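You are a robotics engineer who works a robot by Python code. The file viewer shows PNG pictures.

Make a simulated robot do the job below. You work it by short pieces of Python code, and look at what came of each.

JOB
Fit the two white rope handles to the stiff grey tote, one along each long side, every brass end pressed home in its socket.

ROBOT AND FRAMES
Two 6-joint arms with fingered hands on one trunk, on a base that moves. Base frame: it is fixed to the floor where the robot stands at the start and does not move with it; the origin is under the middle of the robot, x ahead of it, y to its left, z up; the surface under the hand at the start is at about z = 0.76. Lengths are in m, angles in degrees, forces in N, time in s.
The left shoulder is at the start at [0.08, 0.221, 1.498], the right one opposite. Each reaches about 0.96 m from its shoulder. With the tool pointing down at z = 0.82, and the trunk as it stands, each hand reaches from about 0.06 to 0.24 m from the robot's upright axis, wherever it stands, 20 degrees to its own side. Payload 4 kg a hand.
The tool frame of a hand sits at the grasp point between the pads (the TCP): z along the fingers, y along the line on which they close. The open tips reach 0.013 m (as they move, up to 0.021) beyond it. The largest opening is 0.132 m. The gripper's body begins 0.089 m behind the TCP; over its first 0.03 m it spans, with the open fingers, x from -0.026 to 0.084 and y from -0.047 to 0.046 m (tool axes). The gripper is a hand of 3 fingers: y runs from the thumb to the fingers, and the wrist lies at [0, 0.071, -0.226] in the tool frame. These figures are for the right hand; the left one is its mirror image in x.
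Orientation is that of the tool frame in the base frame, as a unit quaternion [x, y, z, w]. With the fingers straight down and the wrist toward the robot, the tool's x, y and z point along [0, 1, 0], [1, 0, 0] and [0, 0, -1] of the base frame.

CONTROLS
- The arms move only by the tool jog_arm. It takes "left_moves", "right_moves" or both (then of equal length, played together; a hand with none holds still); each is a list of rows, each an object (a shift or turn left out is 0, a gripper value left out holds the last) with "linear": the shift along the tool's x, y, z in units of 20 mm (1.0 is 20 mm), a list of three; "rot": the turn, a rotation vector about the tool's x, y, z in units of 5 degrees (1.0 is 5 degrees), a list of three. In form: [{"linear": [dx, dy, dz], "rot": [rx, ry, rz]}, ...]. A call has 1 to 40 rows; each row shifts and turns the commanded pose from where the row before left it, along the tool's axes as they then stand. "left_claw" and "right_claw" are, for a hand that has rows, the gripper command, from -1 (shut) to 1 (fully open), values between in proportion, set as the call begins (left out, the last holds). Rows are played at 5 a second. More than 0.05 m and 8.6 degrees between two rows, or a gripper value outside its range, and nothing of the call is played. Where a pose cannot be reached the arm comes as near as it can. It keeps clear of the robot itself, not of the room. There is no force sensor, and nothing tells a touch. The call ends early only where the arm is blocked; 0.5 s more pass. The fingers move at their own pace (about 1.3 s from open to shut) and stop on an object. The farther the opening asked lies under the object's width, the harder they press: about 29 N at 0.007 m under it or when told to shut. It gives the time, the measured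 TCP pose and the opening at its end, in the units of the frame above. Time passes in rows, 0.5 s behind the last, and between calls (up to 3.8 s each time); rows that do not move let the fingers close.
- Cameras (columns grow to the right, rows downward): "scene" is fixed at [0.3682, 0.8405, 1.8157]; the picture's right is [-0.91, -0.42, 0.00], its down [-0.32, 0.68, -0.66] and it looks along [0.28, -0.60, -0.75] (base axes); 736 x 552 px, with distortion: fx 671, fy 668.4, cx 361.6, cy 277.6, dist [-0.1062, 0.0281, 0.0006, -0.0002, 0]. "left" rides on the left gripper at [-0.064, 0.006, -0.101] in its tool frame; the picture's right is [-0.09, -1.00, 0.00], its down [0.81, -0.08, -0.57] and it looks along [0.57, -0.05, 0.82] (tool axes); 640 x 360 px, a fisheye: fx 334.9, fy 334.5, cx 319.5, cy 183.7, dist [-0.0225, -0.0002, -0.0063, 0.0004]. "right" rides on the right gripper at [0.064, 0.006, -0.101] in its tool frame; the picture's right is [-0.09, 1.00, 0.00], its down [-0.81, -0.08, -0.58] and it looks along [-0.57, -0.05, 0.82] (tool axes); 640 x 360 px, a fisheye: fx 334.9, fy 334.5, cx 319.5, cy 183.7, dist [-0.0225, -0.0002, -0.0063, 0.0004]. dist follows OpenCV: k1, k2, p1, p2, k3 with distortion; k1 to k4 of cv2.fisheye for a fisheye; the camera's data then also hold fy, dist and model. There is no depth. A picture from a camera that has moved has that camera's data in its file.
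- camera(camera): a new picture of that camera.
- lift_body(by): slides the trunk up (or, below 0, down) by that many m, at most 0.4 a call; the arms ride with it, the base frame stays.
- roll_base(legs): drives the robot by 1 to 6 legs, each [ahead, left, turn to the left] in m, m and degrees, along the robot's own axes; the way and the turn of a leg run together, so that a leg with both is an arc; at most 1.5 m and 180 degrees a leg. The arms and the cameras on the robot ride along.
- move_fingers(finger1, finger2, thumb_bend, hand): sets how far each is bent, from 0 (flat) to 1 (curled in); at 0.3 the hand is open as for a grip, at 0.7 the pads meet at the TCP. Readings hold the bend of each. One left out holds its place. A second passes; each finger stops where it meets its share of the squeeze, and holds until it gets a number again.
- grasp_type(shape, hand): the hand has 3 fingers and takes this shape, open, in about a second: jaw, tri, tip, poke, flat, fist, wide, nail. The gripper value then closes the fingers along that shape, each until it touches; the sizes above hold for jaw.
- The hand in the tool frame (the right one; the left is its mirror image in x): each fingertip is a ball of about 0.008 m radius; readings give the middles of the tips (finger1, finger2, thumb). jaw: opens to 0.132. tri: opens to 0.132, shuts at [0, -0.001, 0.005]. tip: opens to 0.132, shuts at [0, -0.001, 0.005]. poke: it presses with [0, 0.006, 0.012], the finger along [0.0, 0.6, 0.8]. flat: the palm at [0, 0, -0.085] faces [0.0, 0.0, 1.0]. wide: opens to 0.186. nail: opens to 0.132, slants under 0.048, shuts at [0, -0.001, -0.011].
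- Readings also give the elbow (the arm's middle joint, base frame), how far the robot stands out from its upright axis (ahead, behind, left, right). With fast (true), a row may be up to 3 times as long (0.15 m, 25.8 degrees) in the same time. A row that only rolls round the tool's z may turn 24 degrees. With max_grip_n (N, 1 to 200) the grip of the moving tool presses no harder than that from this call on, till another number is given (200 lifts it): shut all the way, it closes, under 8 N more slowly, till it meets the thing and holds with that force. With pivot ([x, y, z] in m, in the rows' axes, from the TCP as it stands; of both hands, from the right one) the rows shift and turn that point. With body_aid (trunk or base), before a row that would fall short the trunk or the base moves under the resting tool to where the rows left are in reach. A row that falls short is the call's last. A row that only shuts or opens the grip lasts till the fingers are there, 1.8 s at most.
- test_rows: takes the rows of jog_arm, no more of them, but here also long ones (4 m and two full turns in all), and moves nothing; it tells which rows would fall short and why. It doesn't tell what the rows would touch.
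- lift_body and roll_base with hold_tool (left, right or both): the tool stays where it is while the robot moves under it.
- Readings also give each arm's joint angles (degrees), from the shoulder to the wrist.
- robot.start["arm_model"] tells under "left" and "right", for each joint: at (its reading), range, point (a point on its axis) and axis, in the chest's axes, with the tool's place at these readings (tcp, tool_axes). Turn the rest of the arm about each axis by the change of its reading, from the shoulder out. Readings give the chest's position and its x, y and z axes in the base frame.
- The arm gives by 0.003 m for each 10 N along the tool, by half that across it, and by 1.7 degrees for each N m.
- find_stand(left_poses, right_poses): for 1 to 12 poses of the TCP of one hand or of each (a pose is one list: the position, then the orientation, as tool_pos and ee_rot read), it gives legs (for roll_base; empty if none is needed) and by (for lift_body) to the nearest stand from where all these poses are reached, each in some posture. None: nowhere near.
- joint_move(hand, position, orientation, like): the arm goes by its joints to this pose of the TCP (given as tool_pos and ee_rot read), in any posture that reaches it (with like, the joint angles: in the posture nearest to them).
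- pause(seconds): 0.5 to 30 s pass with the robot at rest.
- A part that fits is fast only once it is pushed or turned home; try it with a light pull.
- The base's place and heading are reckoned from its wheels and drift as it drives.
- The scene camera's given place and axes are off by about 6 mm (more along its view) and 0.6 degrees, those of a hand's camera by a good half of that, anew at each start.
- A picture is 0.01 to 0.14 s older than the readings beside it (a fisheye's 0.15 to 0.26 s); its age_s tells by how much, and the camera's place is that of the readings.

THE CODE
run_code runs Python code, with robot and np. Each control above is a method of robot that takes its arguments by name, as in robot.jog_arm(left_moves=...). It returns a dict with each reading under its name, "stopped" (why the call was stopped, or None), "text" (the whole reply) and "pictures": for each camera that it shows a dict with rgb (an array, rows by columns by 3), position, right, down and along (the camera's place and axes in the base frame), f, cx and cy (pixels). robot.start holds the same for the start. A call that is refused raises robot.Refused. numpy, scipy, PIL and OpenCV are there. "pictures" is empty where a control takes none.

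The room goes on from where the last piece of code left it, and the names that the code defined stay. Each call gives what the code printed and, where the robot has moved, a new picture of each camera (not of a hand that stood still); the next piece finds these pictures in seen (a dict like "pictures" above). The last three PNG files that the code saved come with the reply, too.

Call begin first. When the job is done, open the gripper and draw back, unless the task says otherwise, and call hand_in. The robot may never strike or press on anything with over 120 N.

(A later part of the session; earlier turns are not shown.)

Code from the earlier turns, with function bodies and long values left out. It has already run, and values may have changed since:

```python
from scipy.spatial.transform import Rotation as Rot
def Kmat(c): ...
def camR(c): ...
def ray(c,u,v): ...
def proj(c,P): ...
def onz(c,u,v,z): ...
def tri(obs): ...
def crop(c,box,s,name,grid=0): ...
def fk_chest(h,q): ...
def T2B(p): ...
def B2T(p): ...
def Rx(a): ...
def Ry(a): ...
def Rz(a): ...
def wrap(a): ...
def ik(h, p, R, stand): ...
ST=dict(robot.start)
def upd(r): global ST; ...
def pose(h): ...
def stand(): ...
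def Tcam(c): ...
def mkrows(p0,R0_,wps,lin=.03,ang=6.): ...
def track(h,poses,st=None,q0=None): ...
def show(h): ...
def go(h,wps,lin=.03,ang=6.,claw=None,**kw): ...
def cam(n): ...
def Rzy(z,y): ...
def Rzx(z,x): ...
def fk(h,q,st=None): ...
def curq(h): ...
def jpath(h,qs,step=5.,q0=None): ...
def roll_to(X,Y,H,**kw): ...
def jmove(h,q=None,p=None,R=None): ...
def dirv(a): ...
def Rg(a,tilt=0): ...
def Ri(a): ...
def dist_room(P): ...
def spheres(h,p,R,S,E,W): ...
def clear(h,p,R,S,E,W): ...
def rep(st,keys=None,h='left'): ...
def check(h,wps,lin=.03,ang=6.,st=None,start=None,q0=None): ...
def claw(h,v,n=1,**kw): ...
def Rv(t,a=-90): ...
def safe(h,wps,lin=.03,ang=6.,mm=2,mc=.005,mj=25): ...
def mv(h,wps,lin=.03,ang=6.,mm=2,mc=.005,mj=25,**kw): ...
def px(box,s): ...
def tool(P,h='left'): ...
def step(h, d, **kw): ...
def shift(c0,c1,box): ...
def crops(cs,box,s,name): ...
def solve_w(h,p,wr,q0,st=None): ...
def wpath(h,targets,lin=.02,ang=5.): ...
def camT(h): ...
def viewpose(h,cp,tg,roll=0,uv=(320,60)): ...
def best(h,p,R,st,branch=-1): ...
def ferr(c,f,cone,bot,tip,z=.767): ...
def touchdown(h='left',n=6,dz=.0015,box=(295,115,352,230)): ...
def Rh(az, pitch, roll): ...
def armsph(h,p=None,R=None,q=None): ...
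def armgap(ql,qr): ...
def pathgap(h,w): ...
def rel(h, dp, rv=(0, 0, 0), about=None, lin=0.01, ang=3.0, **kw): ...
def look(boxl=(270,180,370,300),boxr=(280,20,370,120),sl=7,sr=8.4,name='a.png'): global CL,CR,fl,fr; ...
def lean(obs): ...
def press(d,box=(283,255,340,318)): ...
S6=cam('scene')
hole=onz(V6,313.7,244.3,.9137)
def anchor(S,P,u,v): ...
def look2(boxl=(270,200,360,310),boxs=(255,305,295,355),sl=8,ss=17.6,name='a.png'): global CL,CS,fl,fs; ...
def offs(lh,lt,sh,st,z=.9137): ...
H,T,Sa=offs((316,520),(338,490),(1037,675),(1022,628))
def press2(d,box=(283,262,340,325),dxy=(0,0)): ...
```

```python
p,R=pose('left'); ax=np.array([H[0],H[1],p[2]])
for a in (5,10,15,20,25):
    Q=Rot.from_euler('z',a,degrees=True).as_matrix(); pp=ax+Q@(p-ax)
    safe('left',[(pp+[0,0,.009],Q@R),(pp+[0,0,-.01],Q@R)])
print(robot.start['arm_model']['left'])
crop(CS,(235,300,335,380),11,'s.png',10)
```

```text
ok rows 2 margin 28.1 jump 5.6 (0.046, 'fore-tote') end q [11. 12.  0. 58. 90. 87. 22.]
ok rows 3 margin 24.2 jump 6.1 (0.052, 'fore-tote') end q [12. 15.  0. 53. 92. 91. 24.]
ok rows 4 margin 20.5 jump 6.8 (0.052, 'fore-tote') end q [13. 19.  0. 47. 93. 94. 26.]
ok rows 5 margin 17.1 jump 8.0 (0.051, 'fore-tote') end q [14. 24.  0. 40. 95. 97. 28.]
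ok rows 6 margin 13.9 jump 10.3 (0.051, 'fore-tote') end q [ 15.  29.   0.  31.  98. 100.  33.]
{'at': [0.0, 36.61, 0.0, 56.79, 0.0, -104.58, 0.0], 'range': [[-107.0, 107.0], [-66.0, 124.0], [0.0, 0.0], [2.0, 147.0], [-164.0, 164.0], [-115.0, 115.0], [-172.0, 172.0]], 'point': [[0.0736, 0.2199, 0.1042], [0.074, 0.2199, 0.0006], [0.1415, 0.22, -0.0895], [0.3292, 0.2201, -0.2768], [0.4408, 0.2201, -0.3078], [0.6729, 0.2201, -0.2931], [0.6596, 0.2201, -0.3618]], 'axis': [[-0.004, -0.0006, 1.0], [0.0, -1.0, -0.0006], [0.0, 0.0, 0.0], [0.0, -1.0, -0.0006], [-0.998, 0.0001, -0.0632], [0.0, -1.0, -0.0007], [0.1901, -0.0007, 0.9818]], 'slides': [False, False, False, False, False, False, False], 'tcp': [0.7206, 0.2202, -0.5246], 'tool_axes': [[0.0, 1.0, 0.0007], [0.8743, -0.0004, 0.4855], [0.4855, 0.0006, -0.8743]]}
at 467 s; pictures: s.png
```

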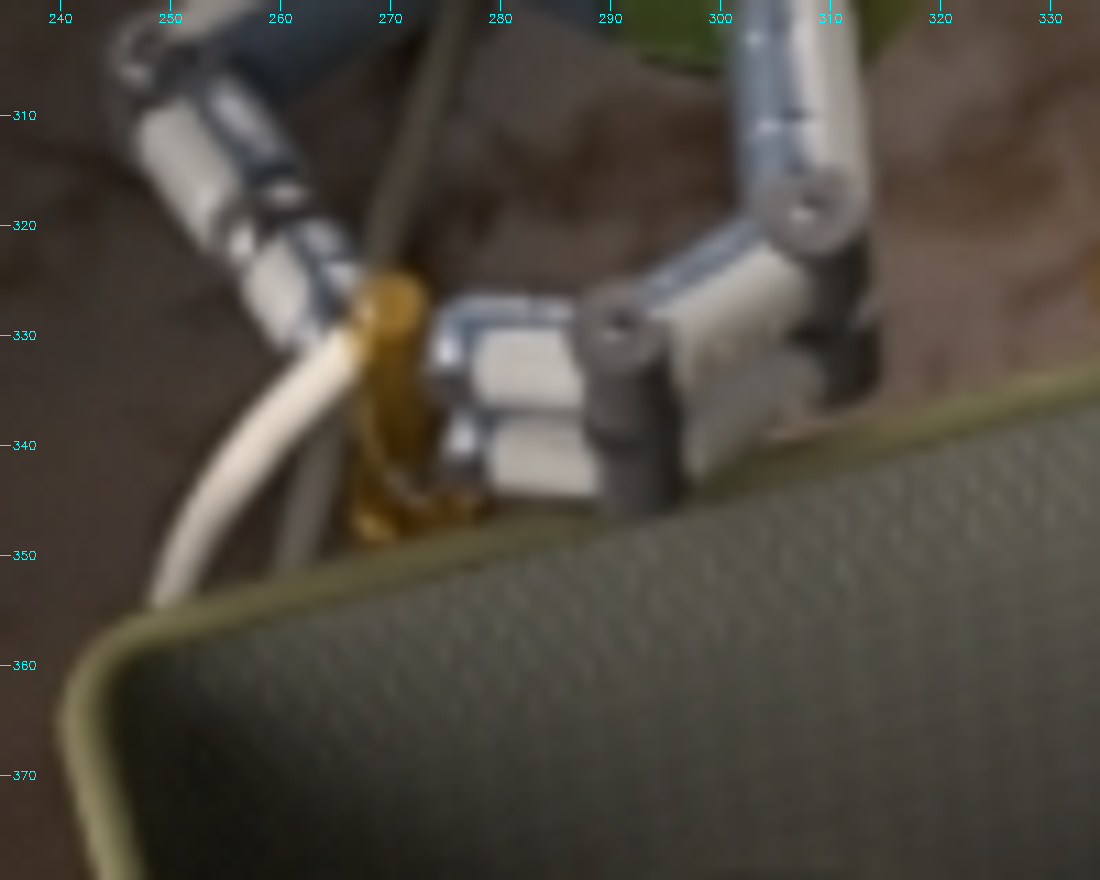

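```python
step('left',[0,0,.0015]); claw('left',-.62,1)
step('left',[0,0,.008],lin=.004)
p,R=pose('left'); ax=p+R@np.array([0,-.0005,-.0105])
rel('left',[0,0,0],rv=(0,0,15),about=ax,ang=3)
look2((250,110,390,320),(255,305,295,355),4.5,17); show('left')
```

```text
moved [-0.1  0.1  0.2] now [0.3279 0.7776 0.935 ] rot [-0.01 -0.    0.11] w 0.0098 [[-0.0118, 0.0141, -0.0107], [0.0125, 0.0122, -0.011], [-0.0006, -0.0119, -0.0141]]
-0.62 w 0.0267 [[-0.0117, 0.0209, -0.0112], [0.0115, 0.0209, -0.0112], [0.0, -0.022, -0.0119]] [0.67, 0.68, 0.48]
moved [0.9 0.2 7.9] now [0.3285 0.7782 0.9424] rot [0. 0. 0.] w 0.0258 [[-0.0117, 0.0209, -0.0112], [0.0115, 0.0209, -0.0112], [0.0, -0.022, -0.0119]]
moved [-1.2 -2.4  0.8] now [0.3273 0.7758 0.9432] w 0.0258
left p [0.3273 0.7756 0.9434] x [ 0.03  -0.014 -0.999] z [-0.907  0.42  -0.033] w 0.0258 q [12.7, 16.5, 0.0, 54.6, 93.2, 94.9, 20.4]
at 472 s; pictures: scene, left, a.png
```

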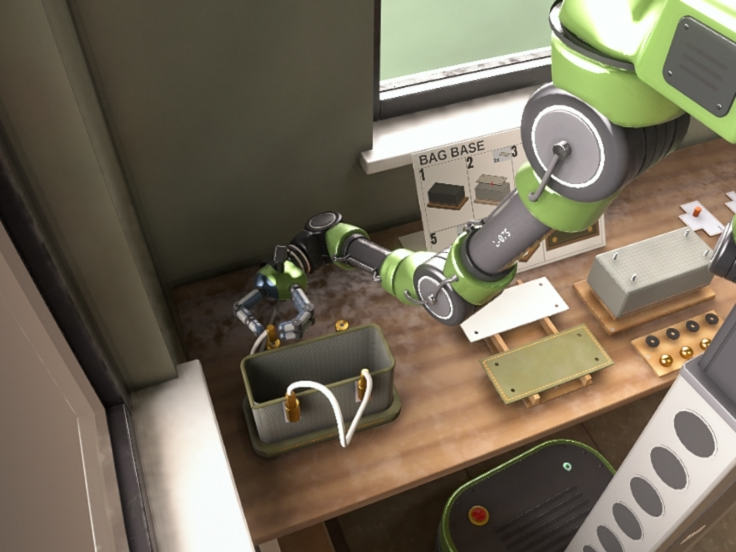

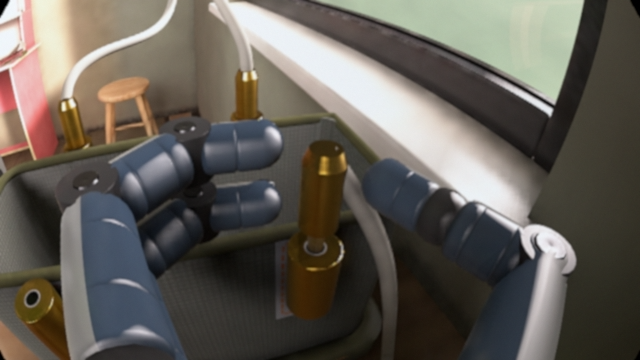

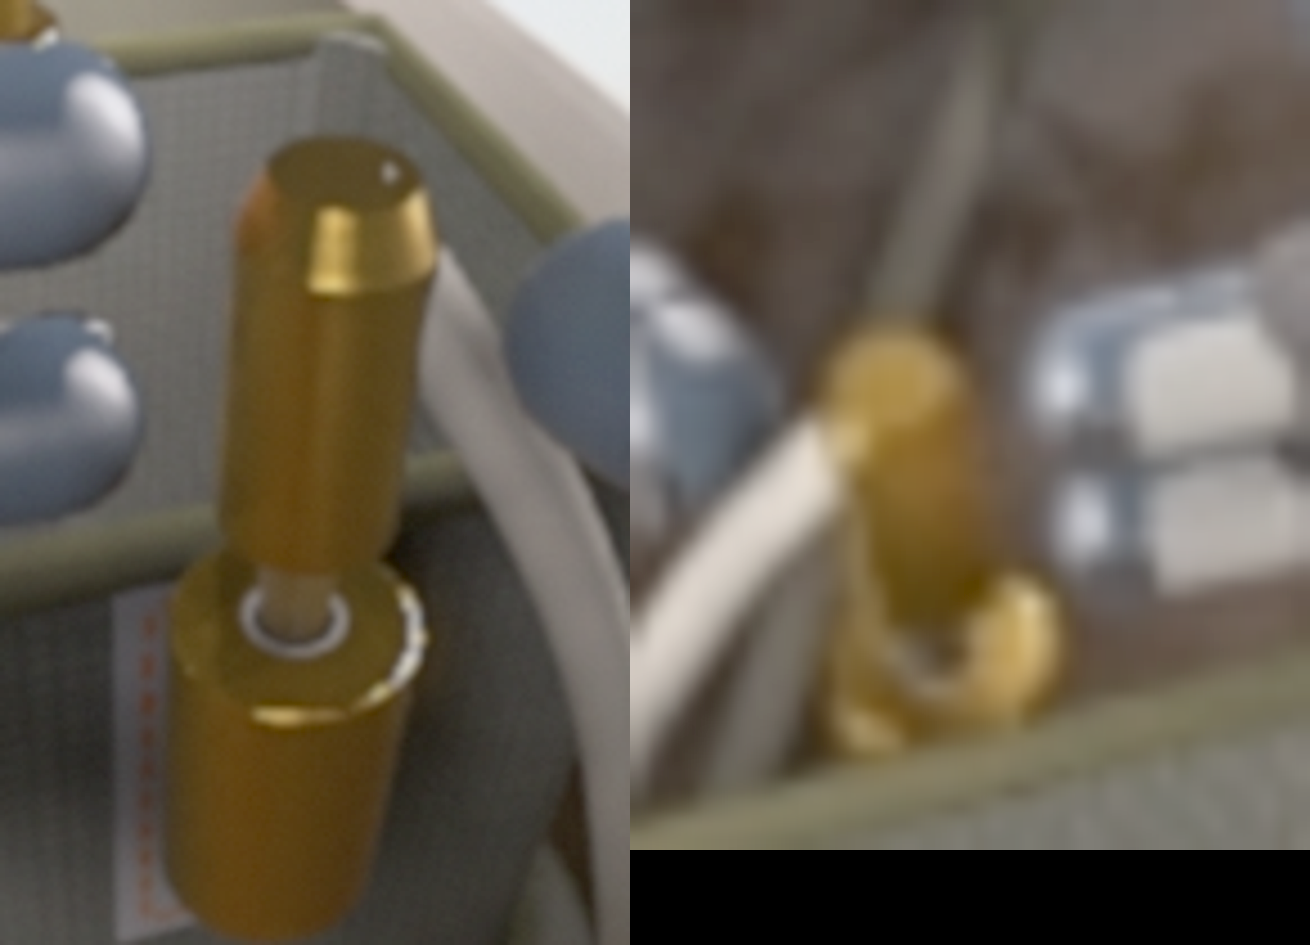

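```python
step('left',[0,0,-.0028],lin=.004)
claw('left',-1,2,max_grip_n=26)
look2((270,110,370,300),(255,305,295,355),4.5,17)
press2(.004,box=(283,250,340,315)); press2(.004,box=(283,245,340,310))
```

```text
moved [-0.9 -1.  -2.5] now [0.3265 0.7746 0.9409] rot [0. 0. 0.] w 0.0258 [[-0.0117, 0.0209, -0.0112], [0.0115, 0.0209, -0.0112], [0.0, -0.022, -0.0119]]
-1 w 0.0105 [[-0.0124, 0.0113, -0.0112], [0.0125, 0.0126, -0.011], [0.0, -0.0133, -0.0129]] [0.73, 0.73, 0.54]
moved [-0.1  0.3 -0.3] now [0.3251 0.7762 0.9393] w 0.0104
  ferrule in hand [-0.03 -1.02  0.99] socket [ 0.05 -2.56  0.9 ] tote(scene) [ 0.03 -0.29  0.99] z 0.9391 0.0104
moved [ 2.1  0.1 -3.1] now [0.3272 0.7763 0.936 ] w 0.0104
  ferrule in hand [ 0.39 -0.94  0.98] socket [ 0.62 -4.13  0.92] tote(scene) [-0.04 -0.78  0.99] z 0.9359 0.0104
at 477 s; pictures: scene, left, a.png
```

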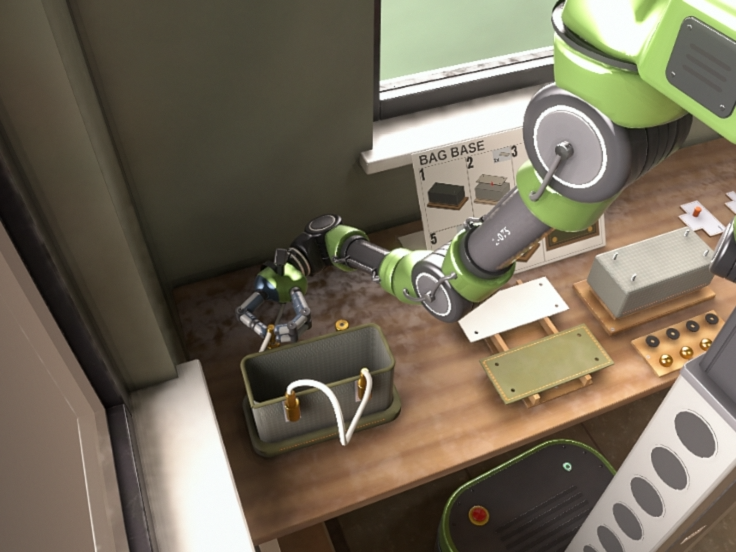

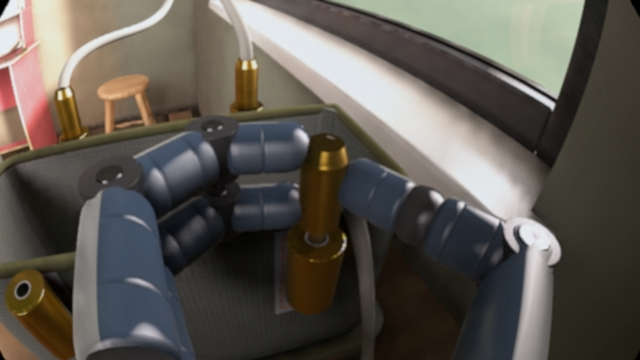

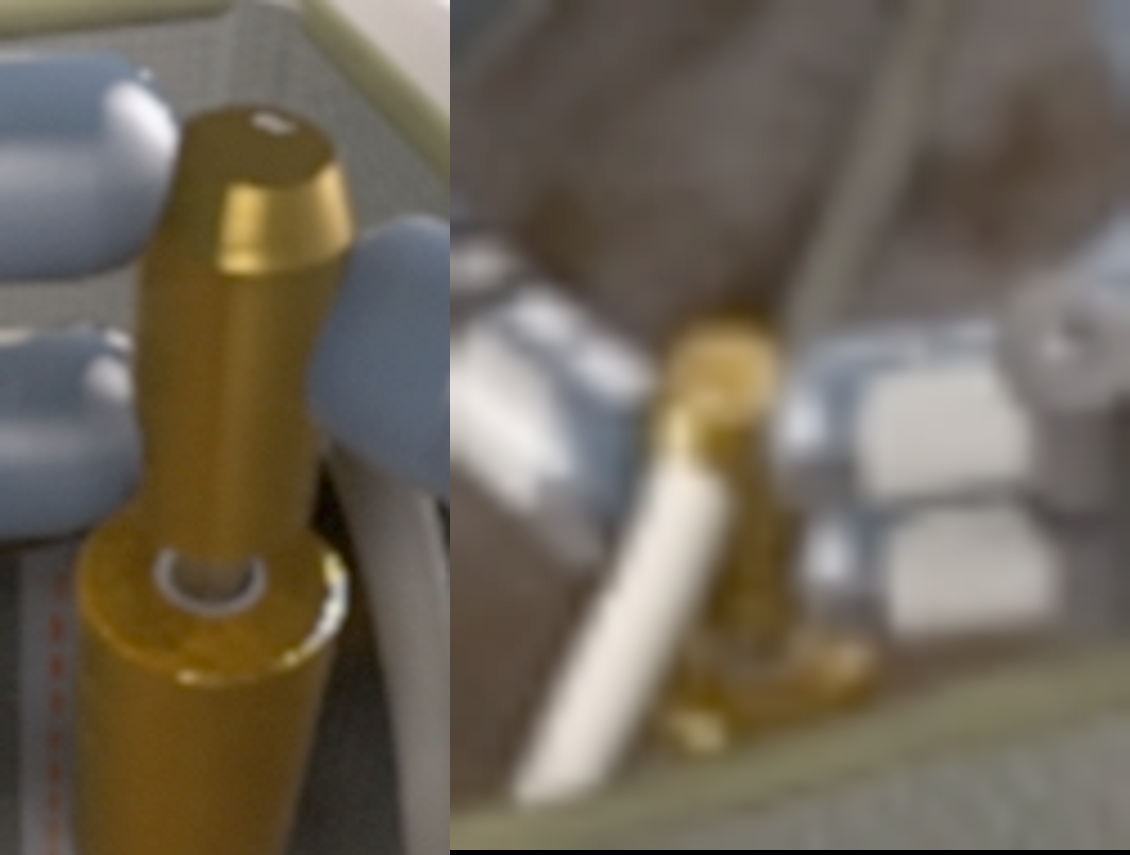

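```python
def tote(S0,S1):
    for n,b in (('base near-left',(244,435,290,462)),('base right',(380,392,406,425)),('rim far-right',(355,318,390,345)),('rim near-left',(246,392,280,415)),('NR',(352,368,378,402)),('FR',(330,316,352,332))):
        print(n,shift(S0,S1,b),end='; ')
    print()
tote(S6,CS)
crop(CS,(225,300,425,470),6,'s.png')
```

```text
base near-left [ 0.06 -0.34  0.99]; base right [-0.06 -0.15  0.99]; rim far-right [ 0.38 -0.28  0.95]; rim near-left [-0.06 -0.71  0.99]; NR [-0.28 -0.79  0.98]; FR [-0.23 -0.17  0.91];
at 477 s; pictures: s.png
```

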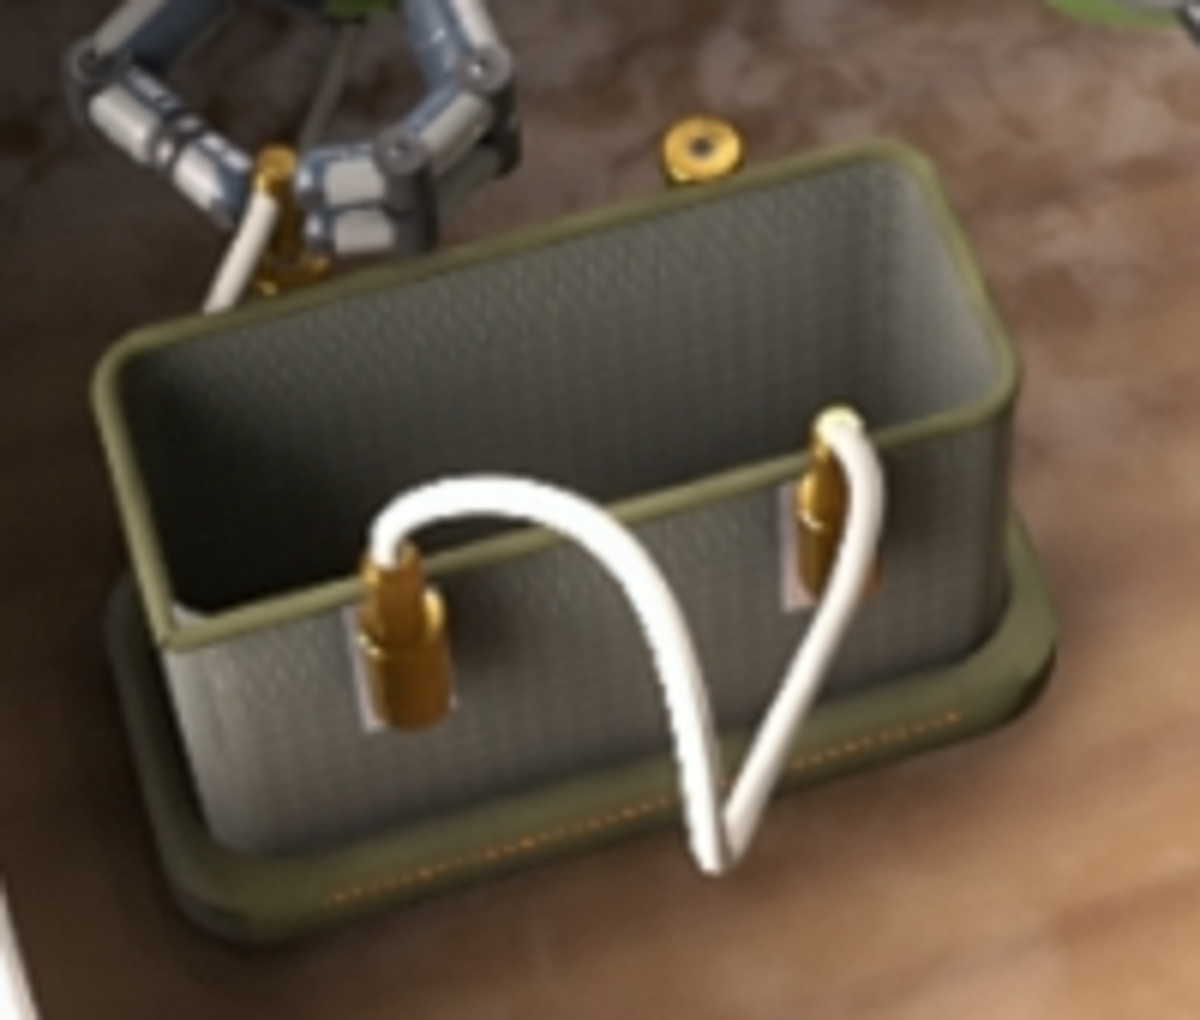

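```python
press2(.003,box=(283,245,340,310),dxy=(-.0012,.0004)); tote(S6,CS)
press2(.003,box=(283,245,340,310),dxy=(-.0008,.0002)); tote(S6,CS)
```

```text
moved [-1.6 -0.7 -3.4] now [0.3258 0.7756 0.9325] w 0.0104
  ferrule in hand [-0.31  0.59  0.97] socket [ 0.95 -6.71  0.65] tote(scene) [0.05 0.95 0.99] z 0.9324 0.0104
base near-left [ 0.12 -0.23  0.99]; base right [ 0.01 -0.03  0.99]; rim far-right [ 0.38 -0.12  0.97]; rim near-left [ 0.11 -0.23  0.99]; NR [-0.1  -0.12  0.99]; FR [0.03 0.19 0.91]; 
moved [-0.  -0.8 -1.6] now [0.3258 0.7749 0.9308] w 0.0104
  ferrule in hand [0.14 0.02 0.99] socket [ 1.39 -4.55  0.84] tote(scene) [ 0.03 -0.    1.  ] z 0.9306 0.0104
base near-left [ 0.11 -0.21  0.99]; base right [ 0.03 -0.03  1.  ]; rim far-right [ 0.38 -0.15  0.97]; rim near-left [ 0.13 -0.21  0.99]; NR [-0.08 -0.11  0.99]; FR [0.03 0.06 0.95];
at 480 s; pictures: scene, left, a.png
```

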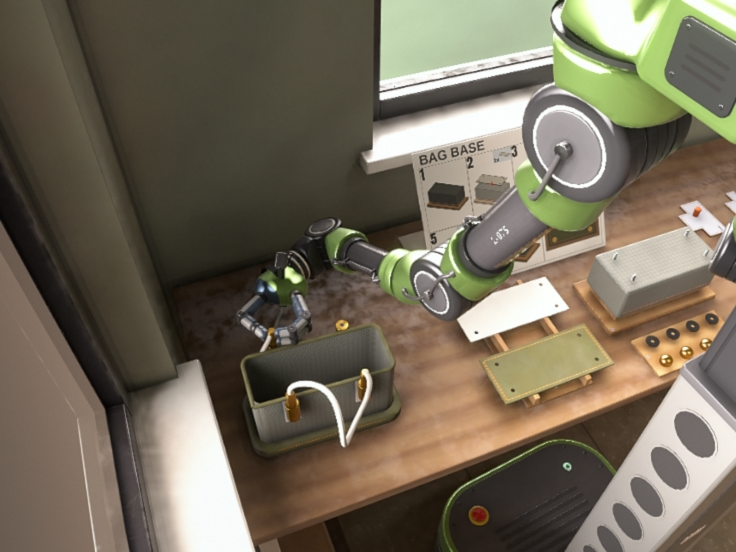

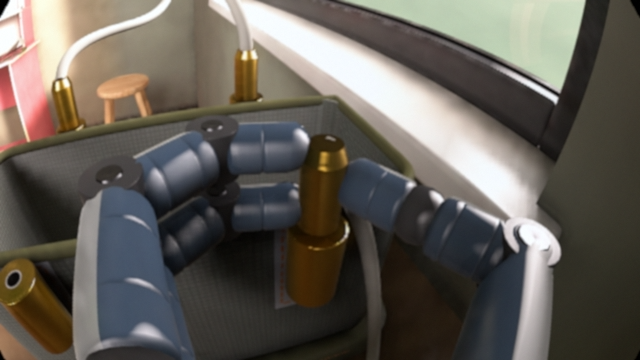

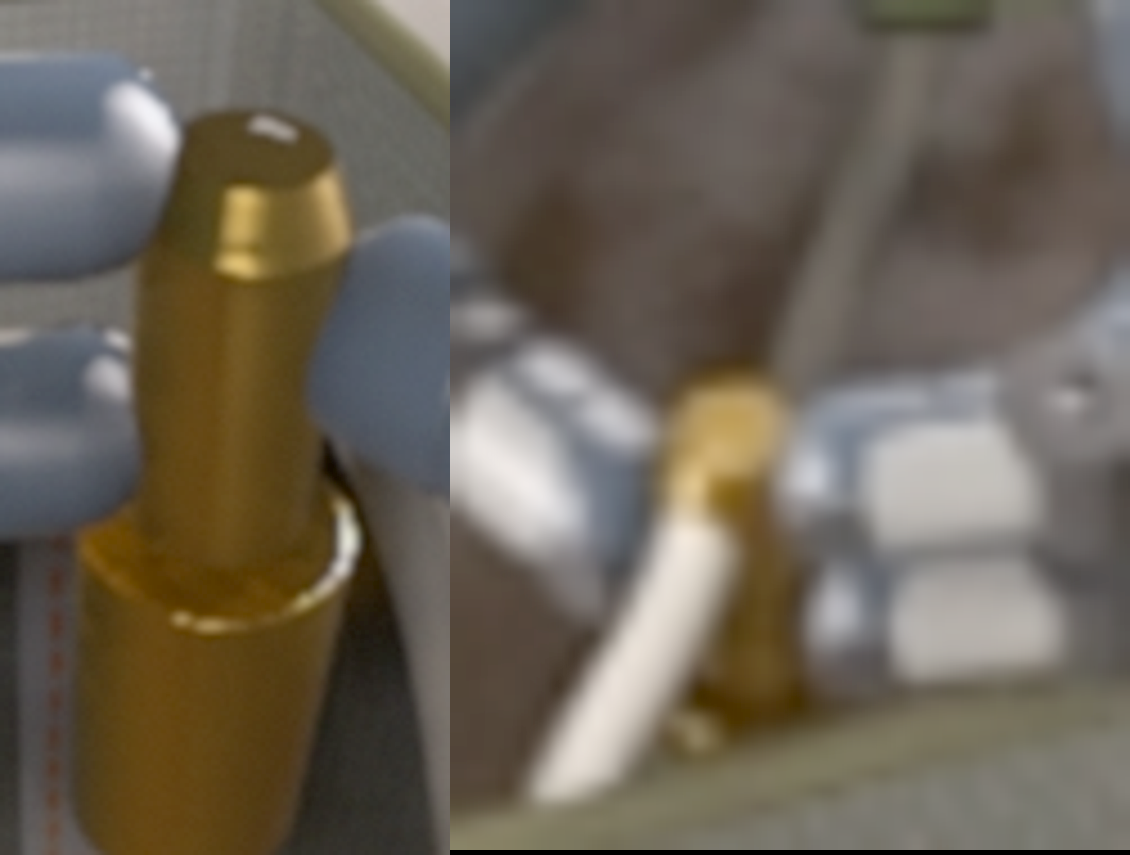

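```python
press2(.003,box=(283,240,340,308),dxy=(-.0005,.0002)); tote(S6,CS)
press2(.002,box=(283,240,340,308),dxy=(-.0004,.0002)); tote(S6,CS)
```

```text
moved [-1.3  0.8 -1.9] now [0.3246 0.7757 0.9287] w 0.0104
  ferrule in hand [-0.23  0.07  0.99] socket [ 0.81 -2.95  0.88] tote(scene) [0.   0.01 1.  ] z 0.9286 0.0104
base near-left [ 0.11 -0.21  0.99]; base right [0.04 0.01 0.99]; rim far-right [ 0.4  -0.12  0.97]; rim near-left [ 0.13 -0.19  0.99]; NR [-0.09 -0.09  0.99]; FR [0.05 0.07 0.95]; 
moved [ 0.1  0.1 -0.4] now [0.3246 0.7758 0.9282] w 0.0104
  ferrule in hand [0.04 0.02 1.  ] socket [ 0.41 -1.12  0.9 ] tote(scene) [0. 0. 1.] z 0.9275 0.0104
base near-left [ 0.09 -0.2   0.99]; base right [0.06 0.03 0.99]; rim far-right [ 0.39 -0.12  0.97]; rim near-left [ 0.14 -0.18  0.99]; NR [-0.08 -0.09  0.99]; FR [0.04 0.05 0.96];
at 483 s; pictures: scene, a.png
```

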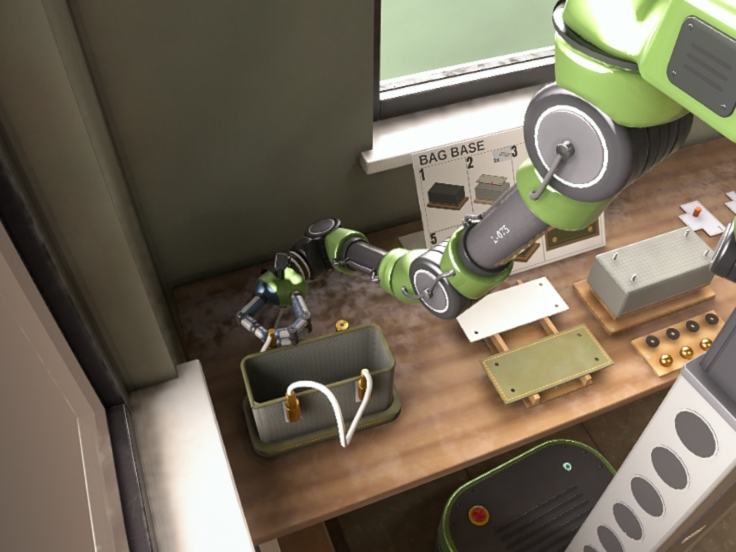

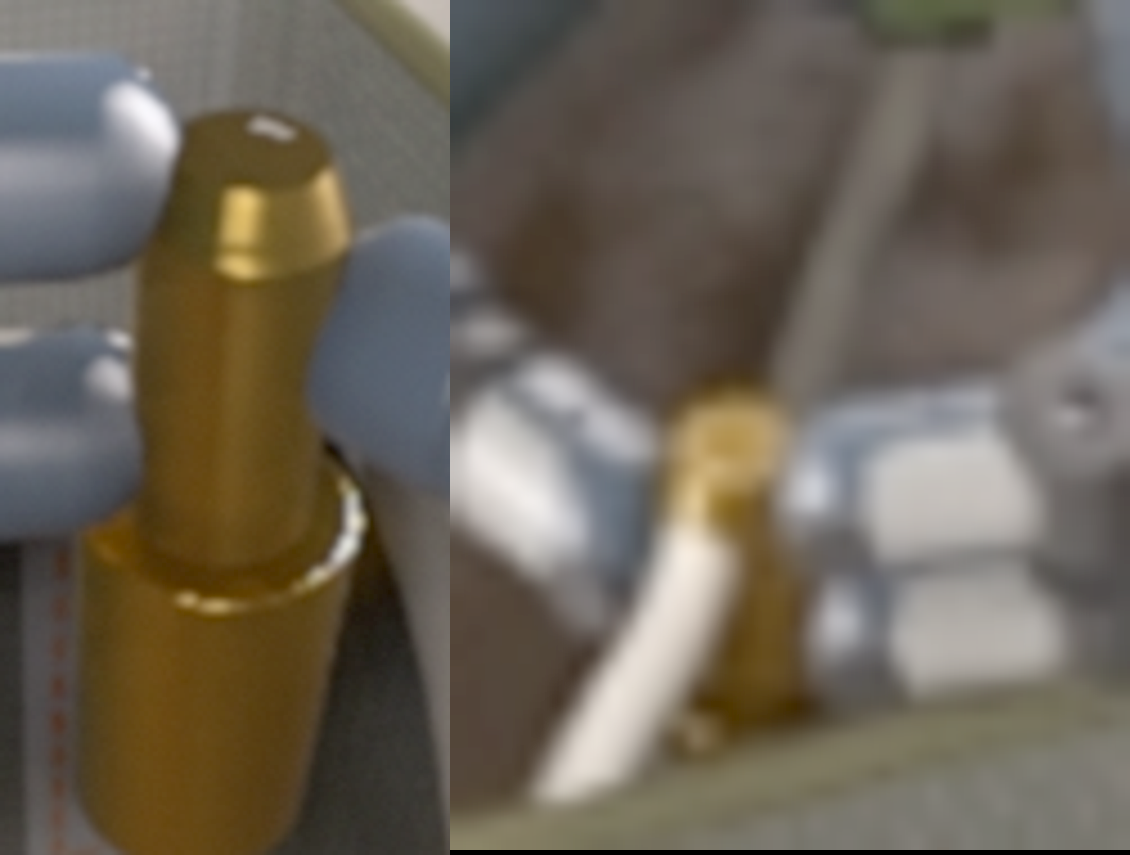

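```python
press2(.002,box=(283,238,340,306),dxy=(-.0002,.0001)); tote(S6,CS)
press2(.0015,box=(283,238,340,306),dxy=(-.0002,.0001)); tote(S6,CS); print(ST['left_fingertips'])
```

```text
moved [-0.  -0.3 -0.3] now [0.3259 0.7766 0.9272] w 0.0104
  ferrule in hand [ 0.16 -0.06  0.97] socket [ 0.89 -1.15  0.91] tote(scene) [ 0. -0.  1.] z 0.9271 0.0104
base near-left [ 0.13 -0.21  0.99]; base right [0.07 0.04 0.99]; rim far-right [ 0.42 -0.12  0.97]; rim near-left [ 0.15 -0.2   0.99]; NR [-0.08 -0.09  0.99]; FR [0.03 0.11 0.95]; 
moved [ 0.1  0.1 -0.1] now [0.326  0.7768 0.927 ] w 0.0104
  ferrule in hand [-0.2  -0.28  0.98] socket [ 0.21 -0.12  0.91] tote(scene) [-0. -0.  1.] z 0.927 0.0104
base near-left [ 0.12 -0.2   0.99]; base right [0.05 0.03 0.99]; rim far-right [ 0.4  -0.13  0.97]; rim near-left [ 0.15 -0.21  0.99]; NR [-0.08 -0.09  0.99]; FR [0.06 0.1  0.95]; 
[[-0.0124, 0.0113, -0.0112], [0.0121, 0.0119, -0.0109], [0.0, -0.0133, -0.0129]]
at 485 s; pictures: scene, a.png
```

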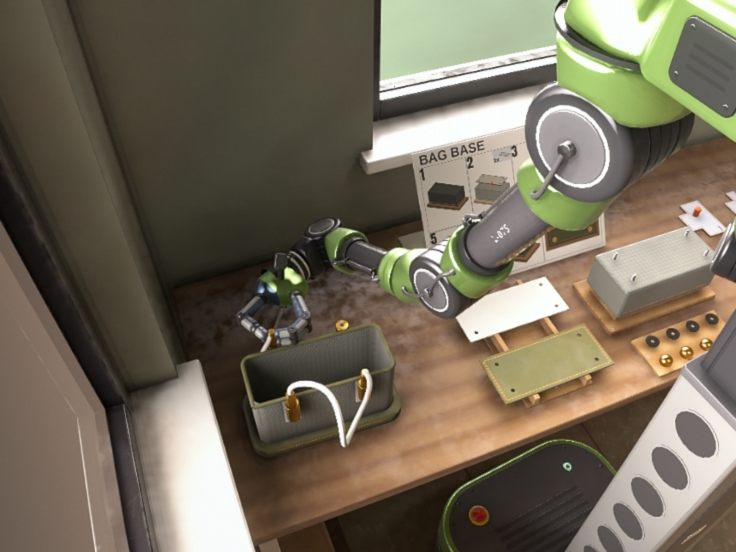

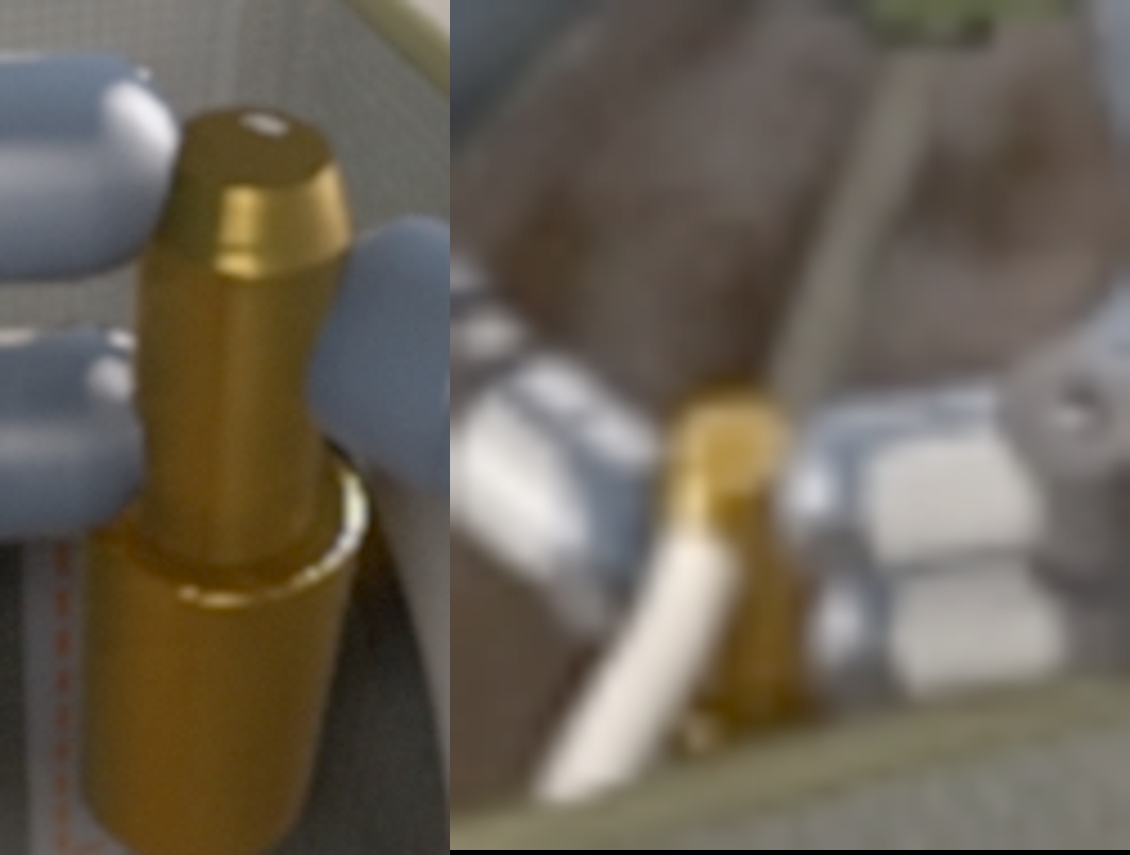

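```python
step('left',[.002,-.0007,.008],lin=.003); claw('left',-.55,1)
step('left',[0,0,.004]); p,R=pose('left'); step('left',-R[:,2]*.035*np.array([1,1,0]),lin=.012)
look2((260,110,400,300),(245,305,305,360),5.5,17); show('left'); tote(S6,CS)
```

```text
moved [-0.1 -0.1  0.6] now [0.326  0.7767 0.9276] rot [ 0.07 -0.27 -0.11] w 0.0103 [[-0.0124, 0.0113, -0.0112], [0.0117, 0.0125, -0.0106], [0.0, -0.0133, -0.0129]]
-0.55 w 0.0315 [[-0.0121, 0.023, -0.0111], [0.0124, 0.0249, -0.0113], [-0.0003, -0.0241, -0.0121]] [0.66, 0.64, 0.48]
moved [-3.3 -0.9  2.5] now [0.3243 0.7753 0.9291] rot [0.29 0.05 0.07] w 0.0304 [[-0.0121, 0.023, -0.0111], [0.0116, 0.0267, -0.0087], [-0.0003, -0.0241, -0.0121]]
moved [ 33.8 -13.8   0.2] now [0.358  0.7615 0.9293] rot [ 0.36 -0.09 -0.13] w 0.0298 [[-0.0121, 0.023, -0.0111], [0.0129, 0.0233, -0.0112], [-0.0003, -0.0241, -0.0121]]
left p [0.3577 0.7614 0.9293] x [ 0.031 -0.016 -0.999] z [-0.905  0.425 -0.035] w 0.0298 q [9.8, 23.6, 0.0, 41.1, 95.0, 96.8, 27.0]
base near-left [1.23 0.88 0.99]; base right [1.49 1.47 0.97]; rim far-right [1.68 0.77 0.93]; rim near-left [1.33 0.91 0.99]; NR [1.35 1.26 0.97]; FR [1.42 0.92 0.96];
at 490 s; pictures: scene, left, a.png
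```

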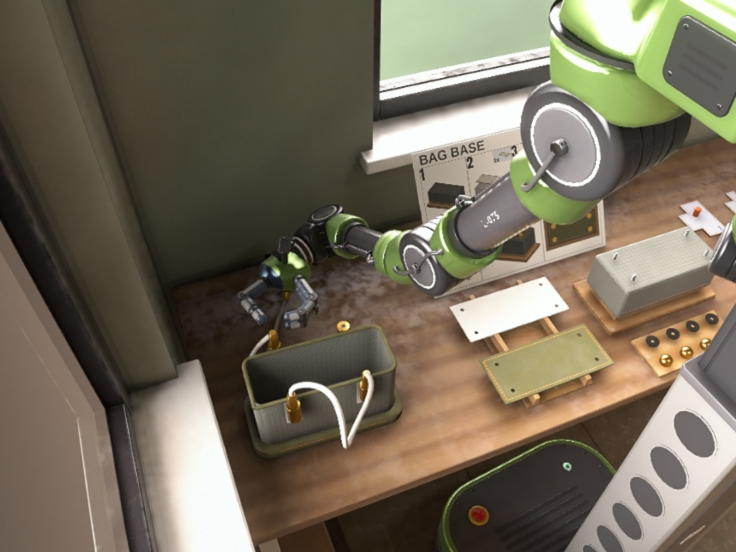

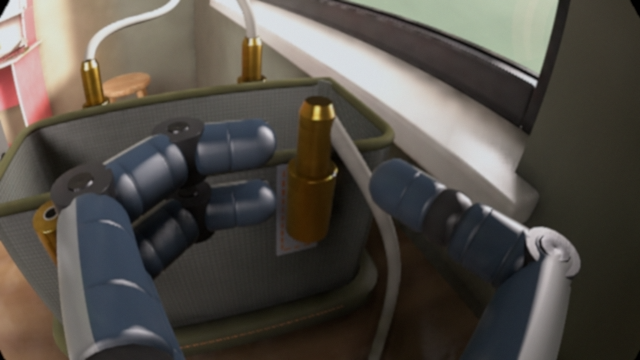

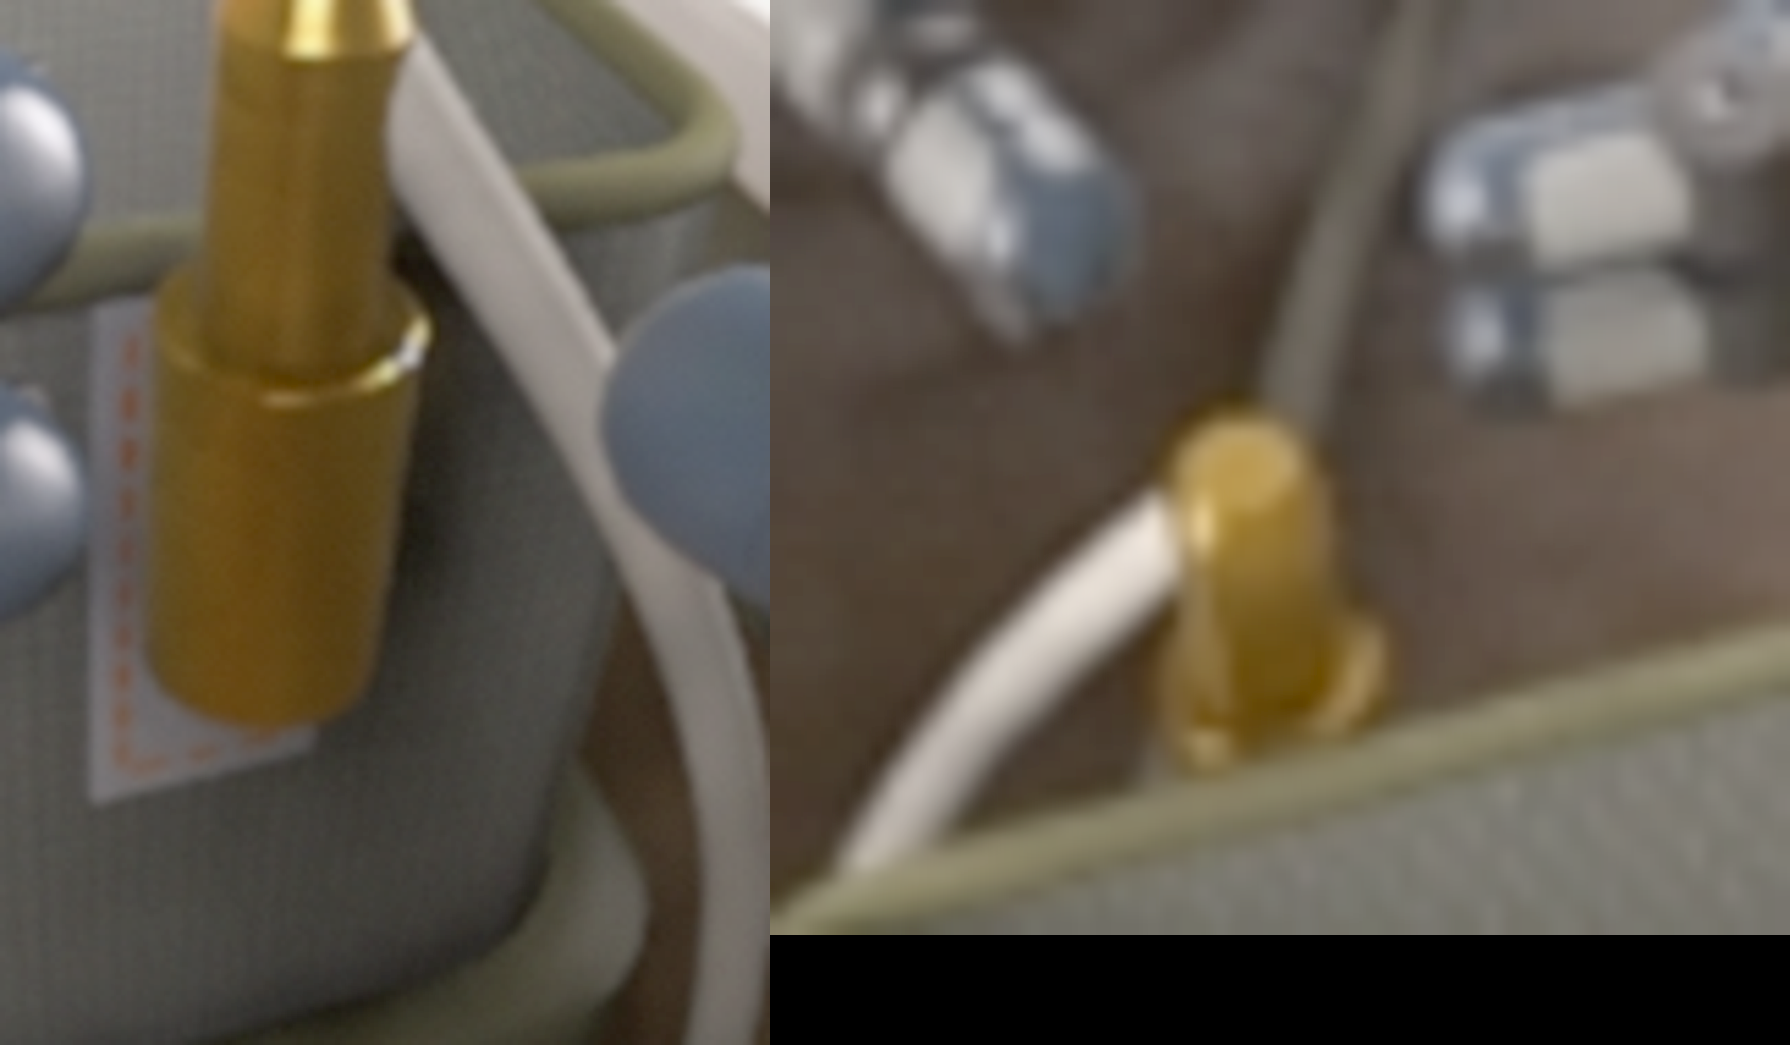

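```python
crop(CL,(275,85,355,200),10,'a.png',5)
S7=CS; V7=CL
```

```text
at 490 s; pictures: a.png
```

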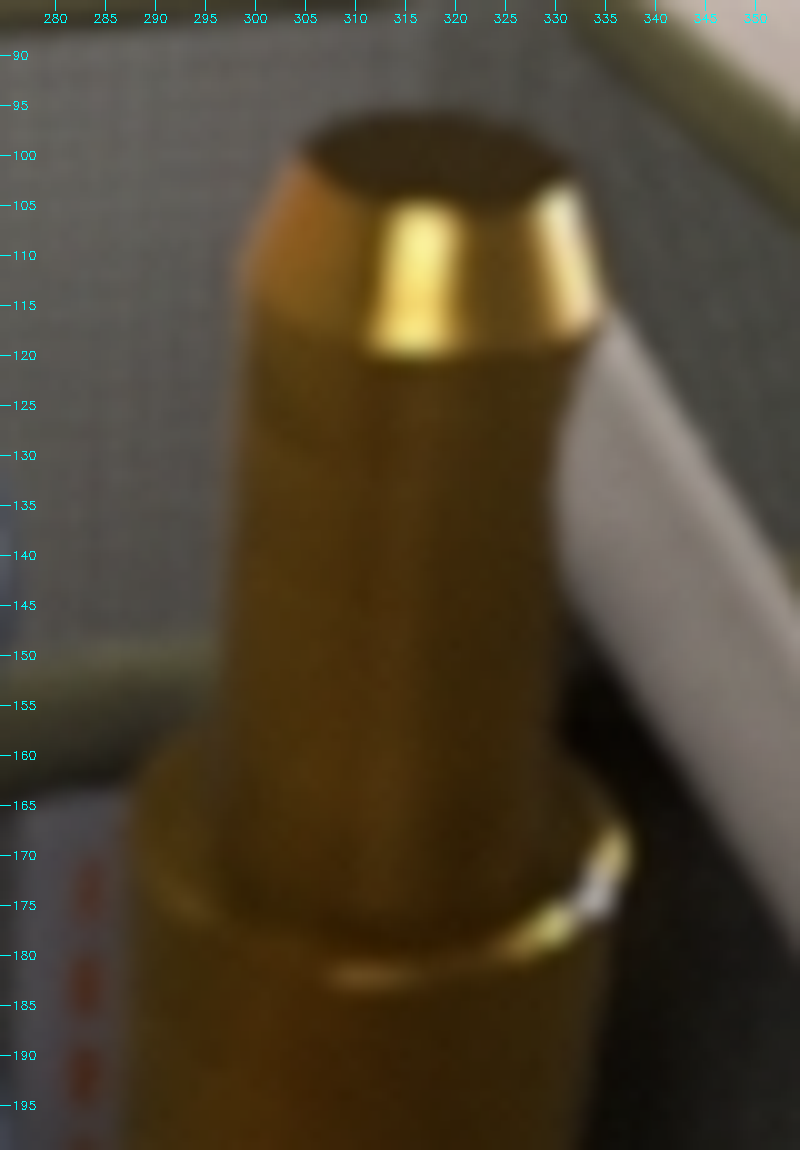

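```python
Sa6=anchor(S6,hole,272.6,342.7)
a=onz(Sa6,283.5,291,.767); b=onz(Sa6,287,277.5,.767); print(a,b,np.degrees(np.arctan2(*(b-a)[1::-1])))
p,R=pose('left')
P2=[(p+[0.005,-.002,.04],R),([.372,.75,.985],Ri(140))]
mv('left',P2)
P3=wpath('left',[([.385,.745,.985],[100,86,-5]),([.43,.735,.955],[128,84,-10]),([.49,.725,.90],[148,74,20]),([.53,.72,.86],[150,68,48])])
safe('left',P3); print(P3[-1])
```

```text
off mm [7.3 2.6 5.1]
[0.563  0.7011 0.767 ] [0.596 0.684 0.767] -27.472680508501142
ok rows 5 margin 17.5 jump 6.2 (0.033, 'wrist-bsill') end q [ 5. 11.  0. 68. 90. 88. 11.]
err mm [-0.9 -2.   1.5] deg 0.3
left p [0.3711 0.748  0.9865] x [-0.004 -0.003 -1.   ] z [-0.767  0.642  0.001] w 0.0298 q [4.5, 10.3, 0.0, 69.6, 89.9, 89.0, 10.0]
ok rows 28 margin 14.0 jump 4.7 (0.022, 'wrist-bsill') end q [ 17.  15.   0.  79. 150.  68.  48.]
(array([0.53, 0.72, 0.86]), array([[ 0.9228, -0.3832, -0.0388],
       [-0.3833, -0.9237,  0.0042],
       [-0.0375,  0.011 , -0.9993]]))
at 491 s; pictures: scene, left
```

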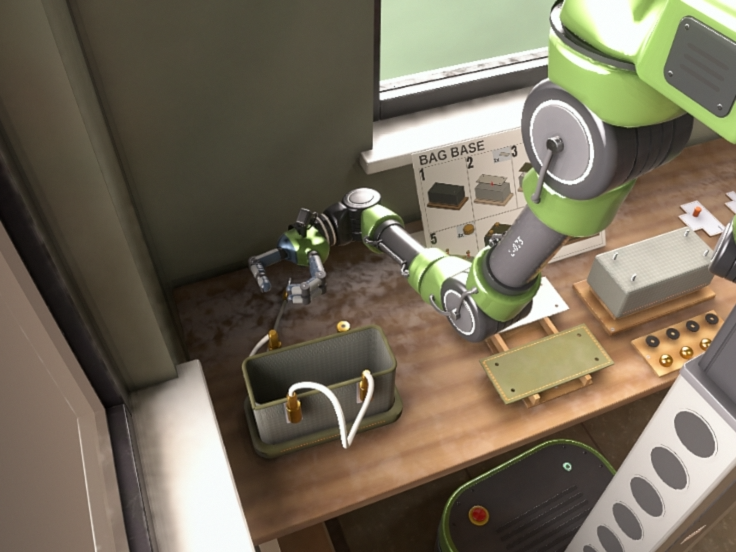

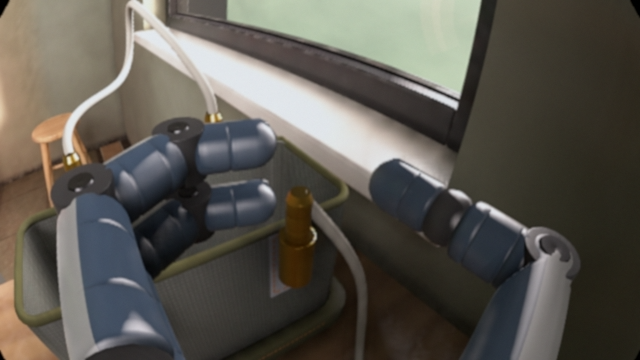

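```python
go('left',P3)
upd(robot.pause(seconds=.5)); V8=cam('left'); S8=cam('scene')
crop(V8,(170,40,470,300),4.5,'v2.png'); crop(S8,(220,240,400,400),6,'s.png',10)
```

```text
err mm [ 1.2  1.7 -1.3] deg 0.34
left p [0.5312 0.7217 0.8587] x [ 0.922 -0.385 -0.037] z [-0.036  0.009 -0.999] w 0.0298 q [16.6, 15.0, 0.0, 79.9, 150.0, 68.2, 48.1]
at 498 s; pictures: scene, left, v2.png, s.png
```

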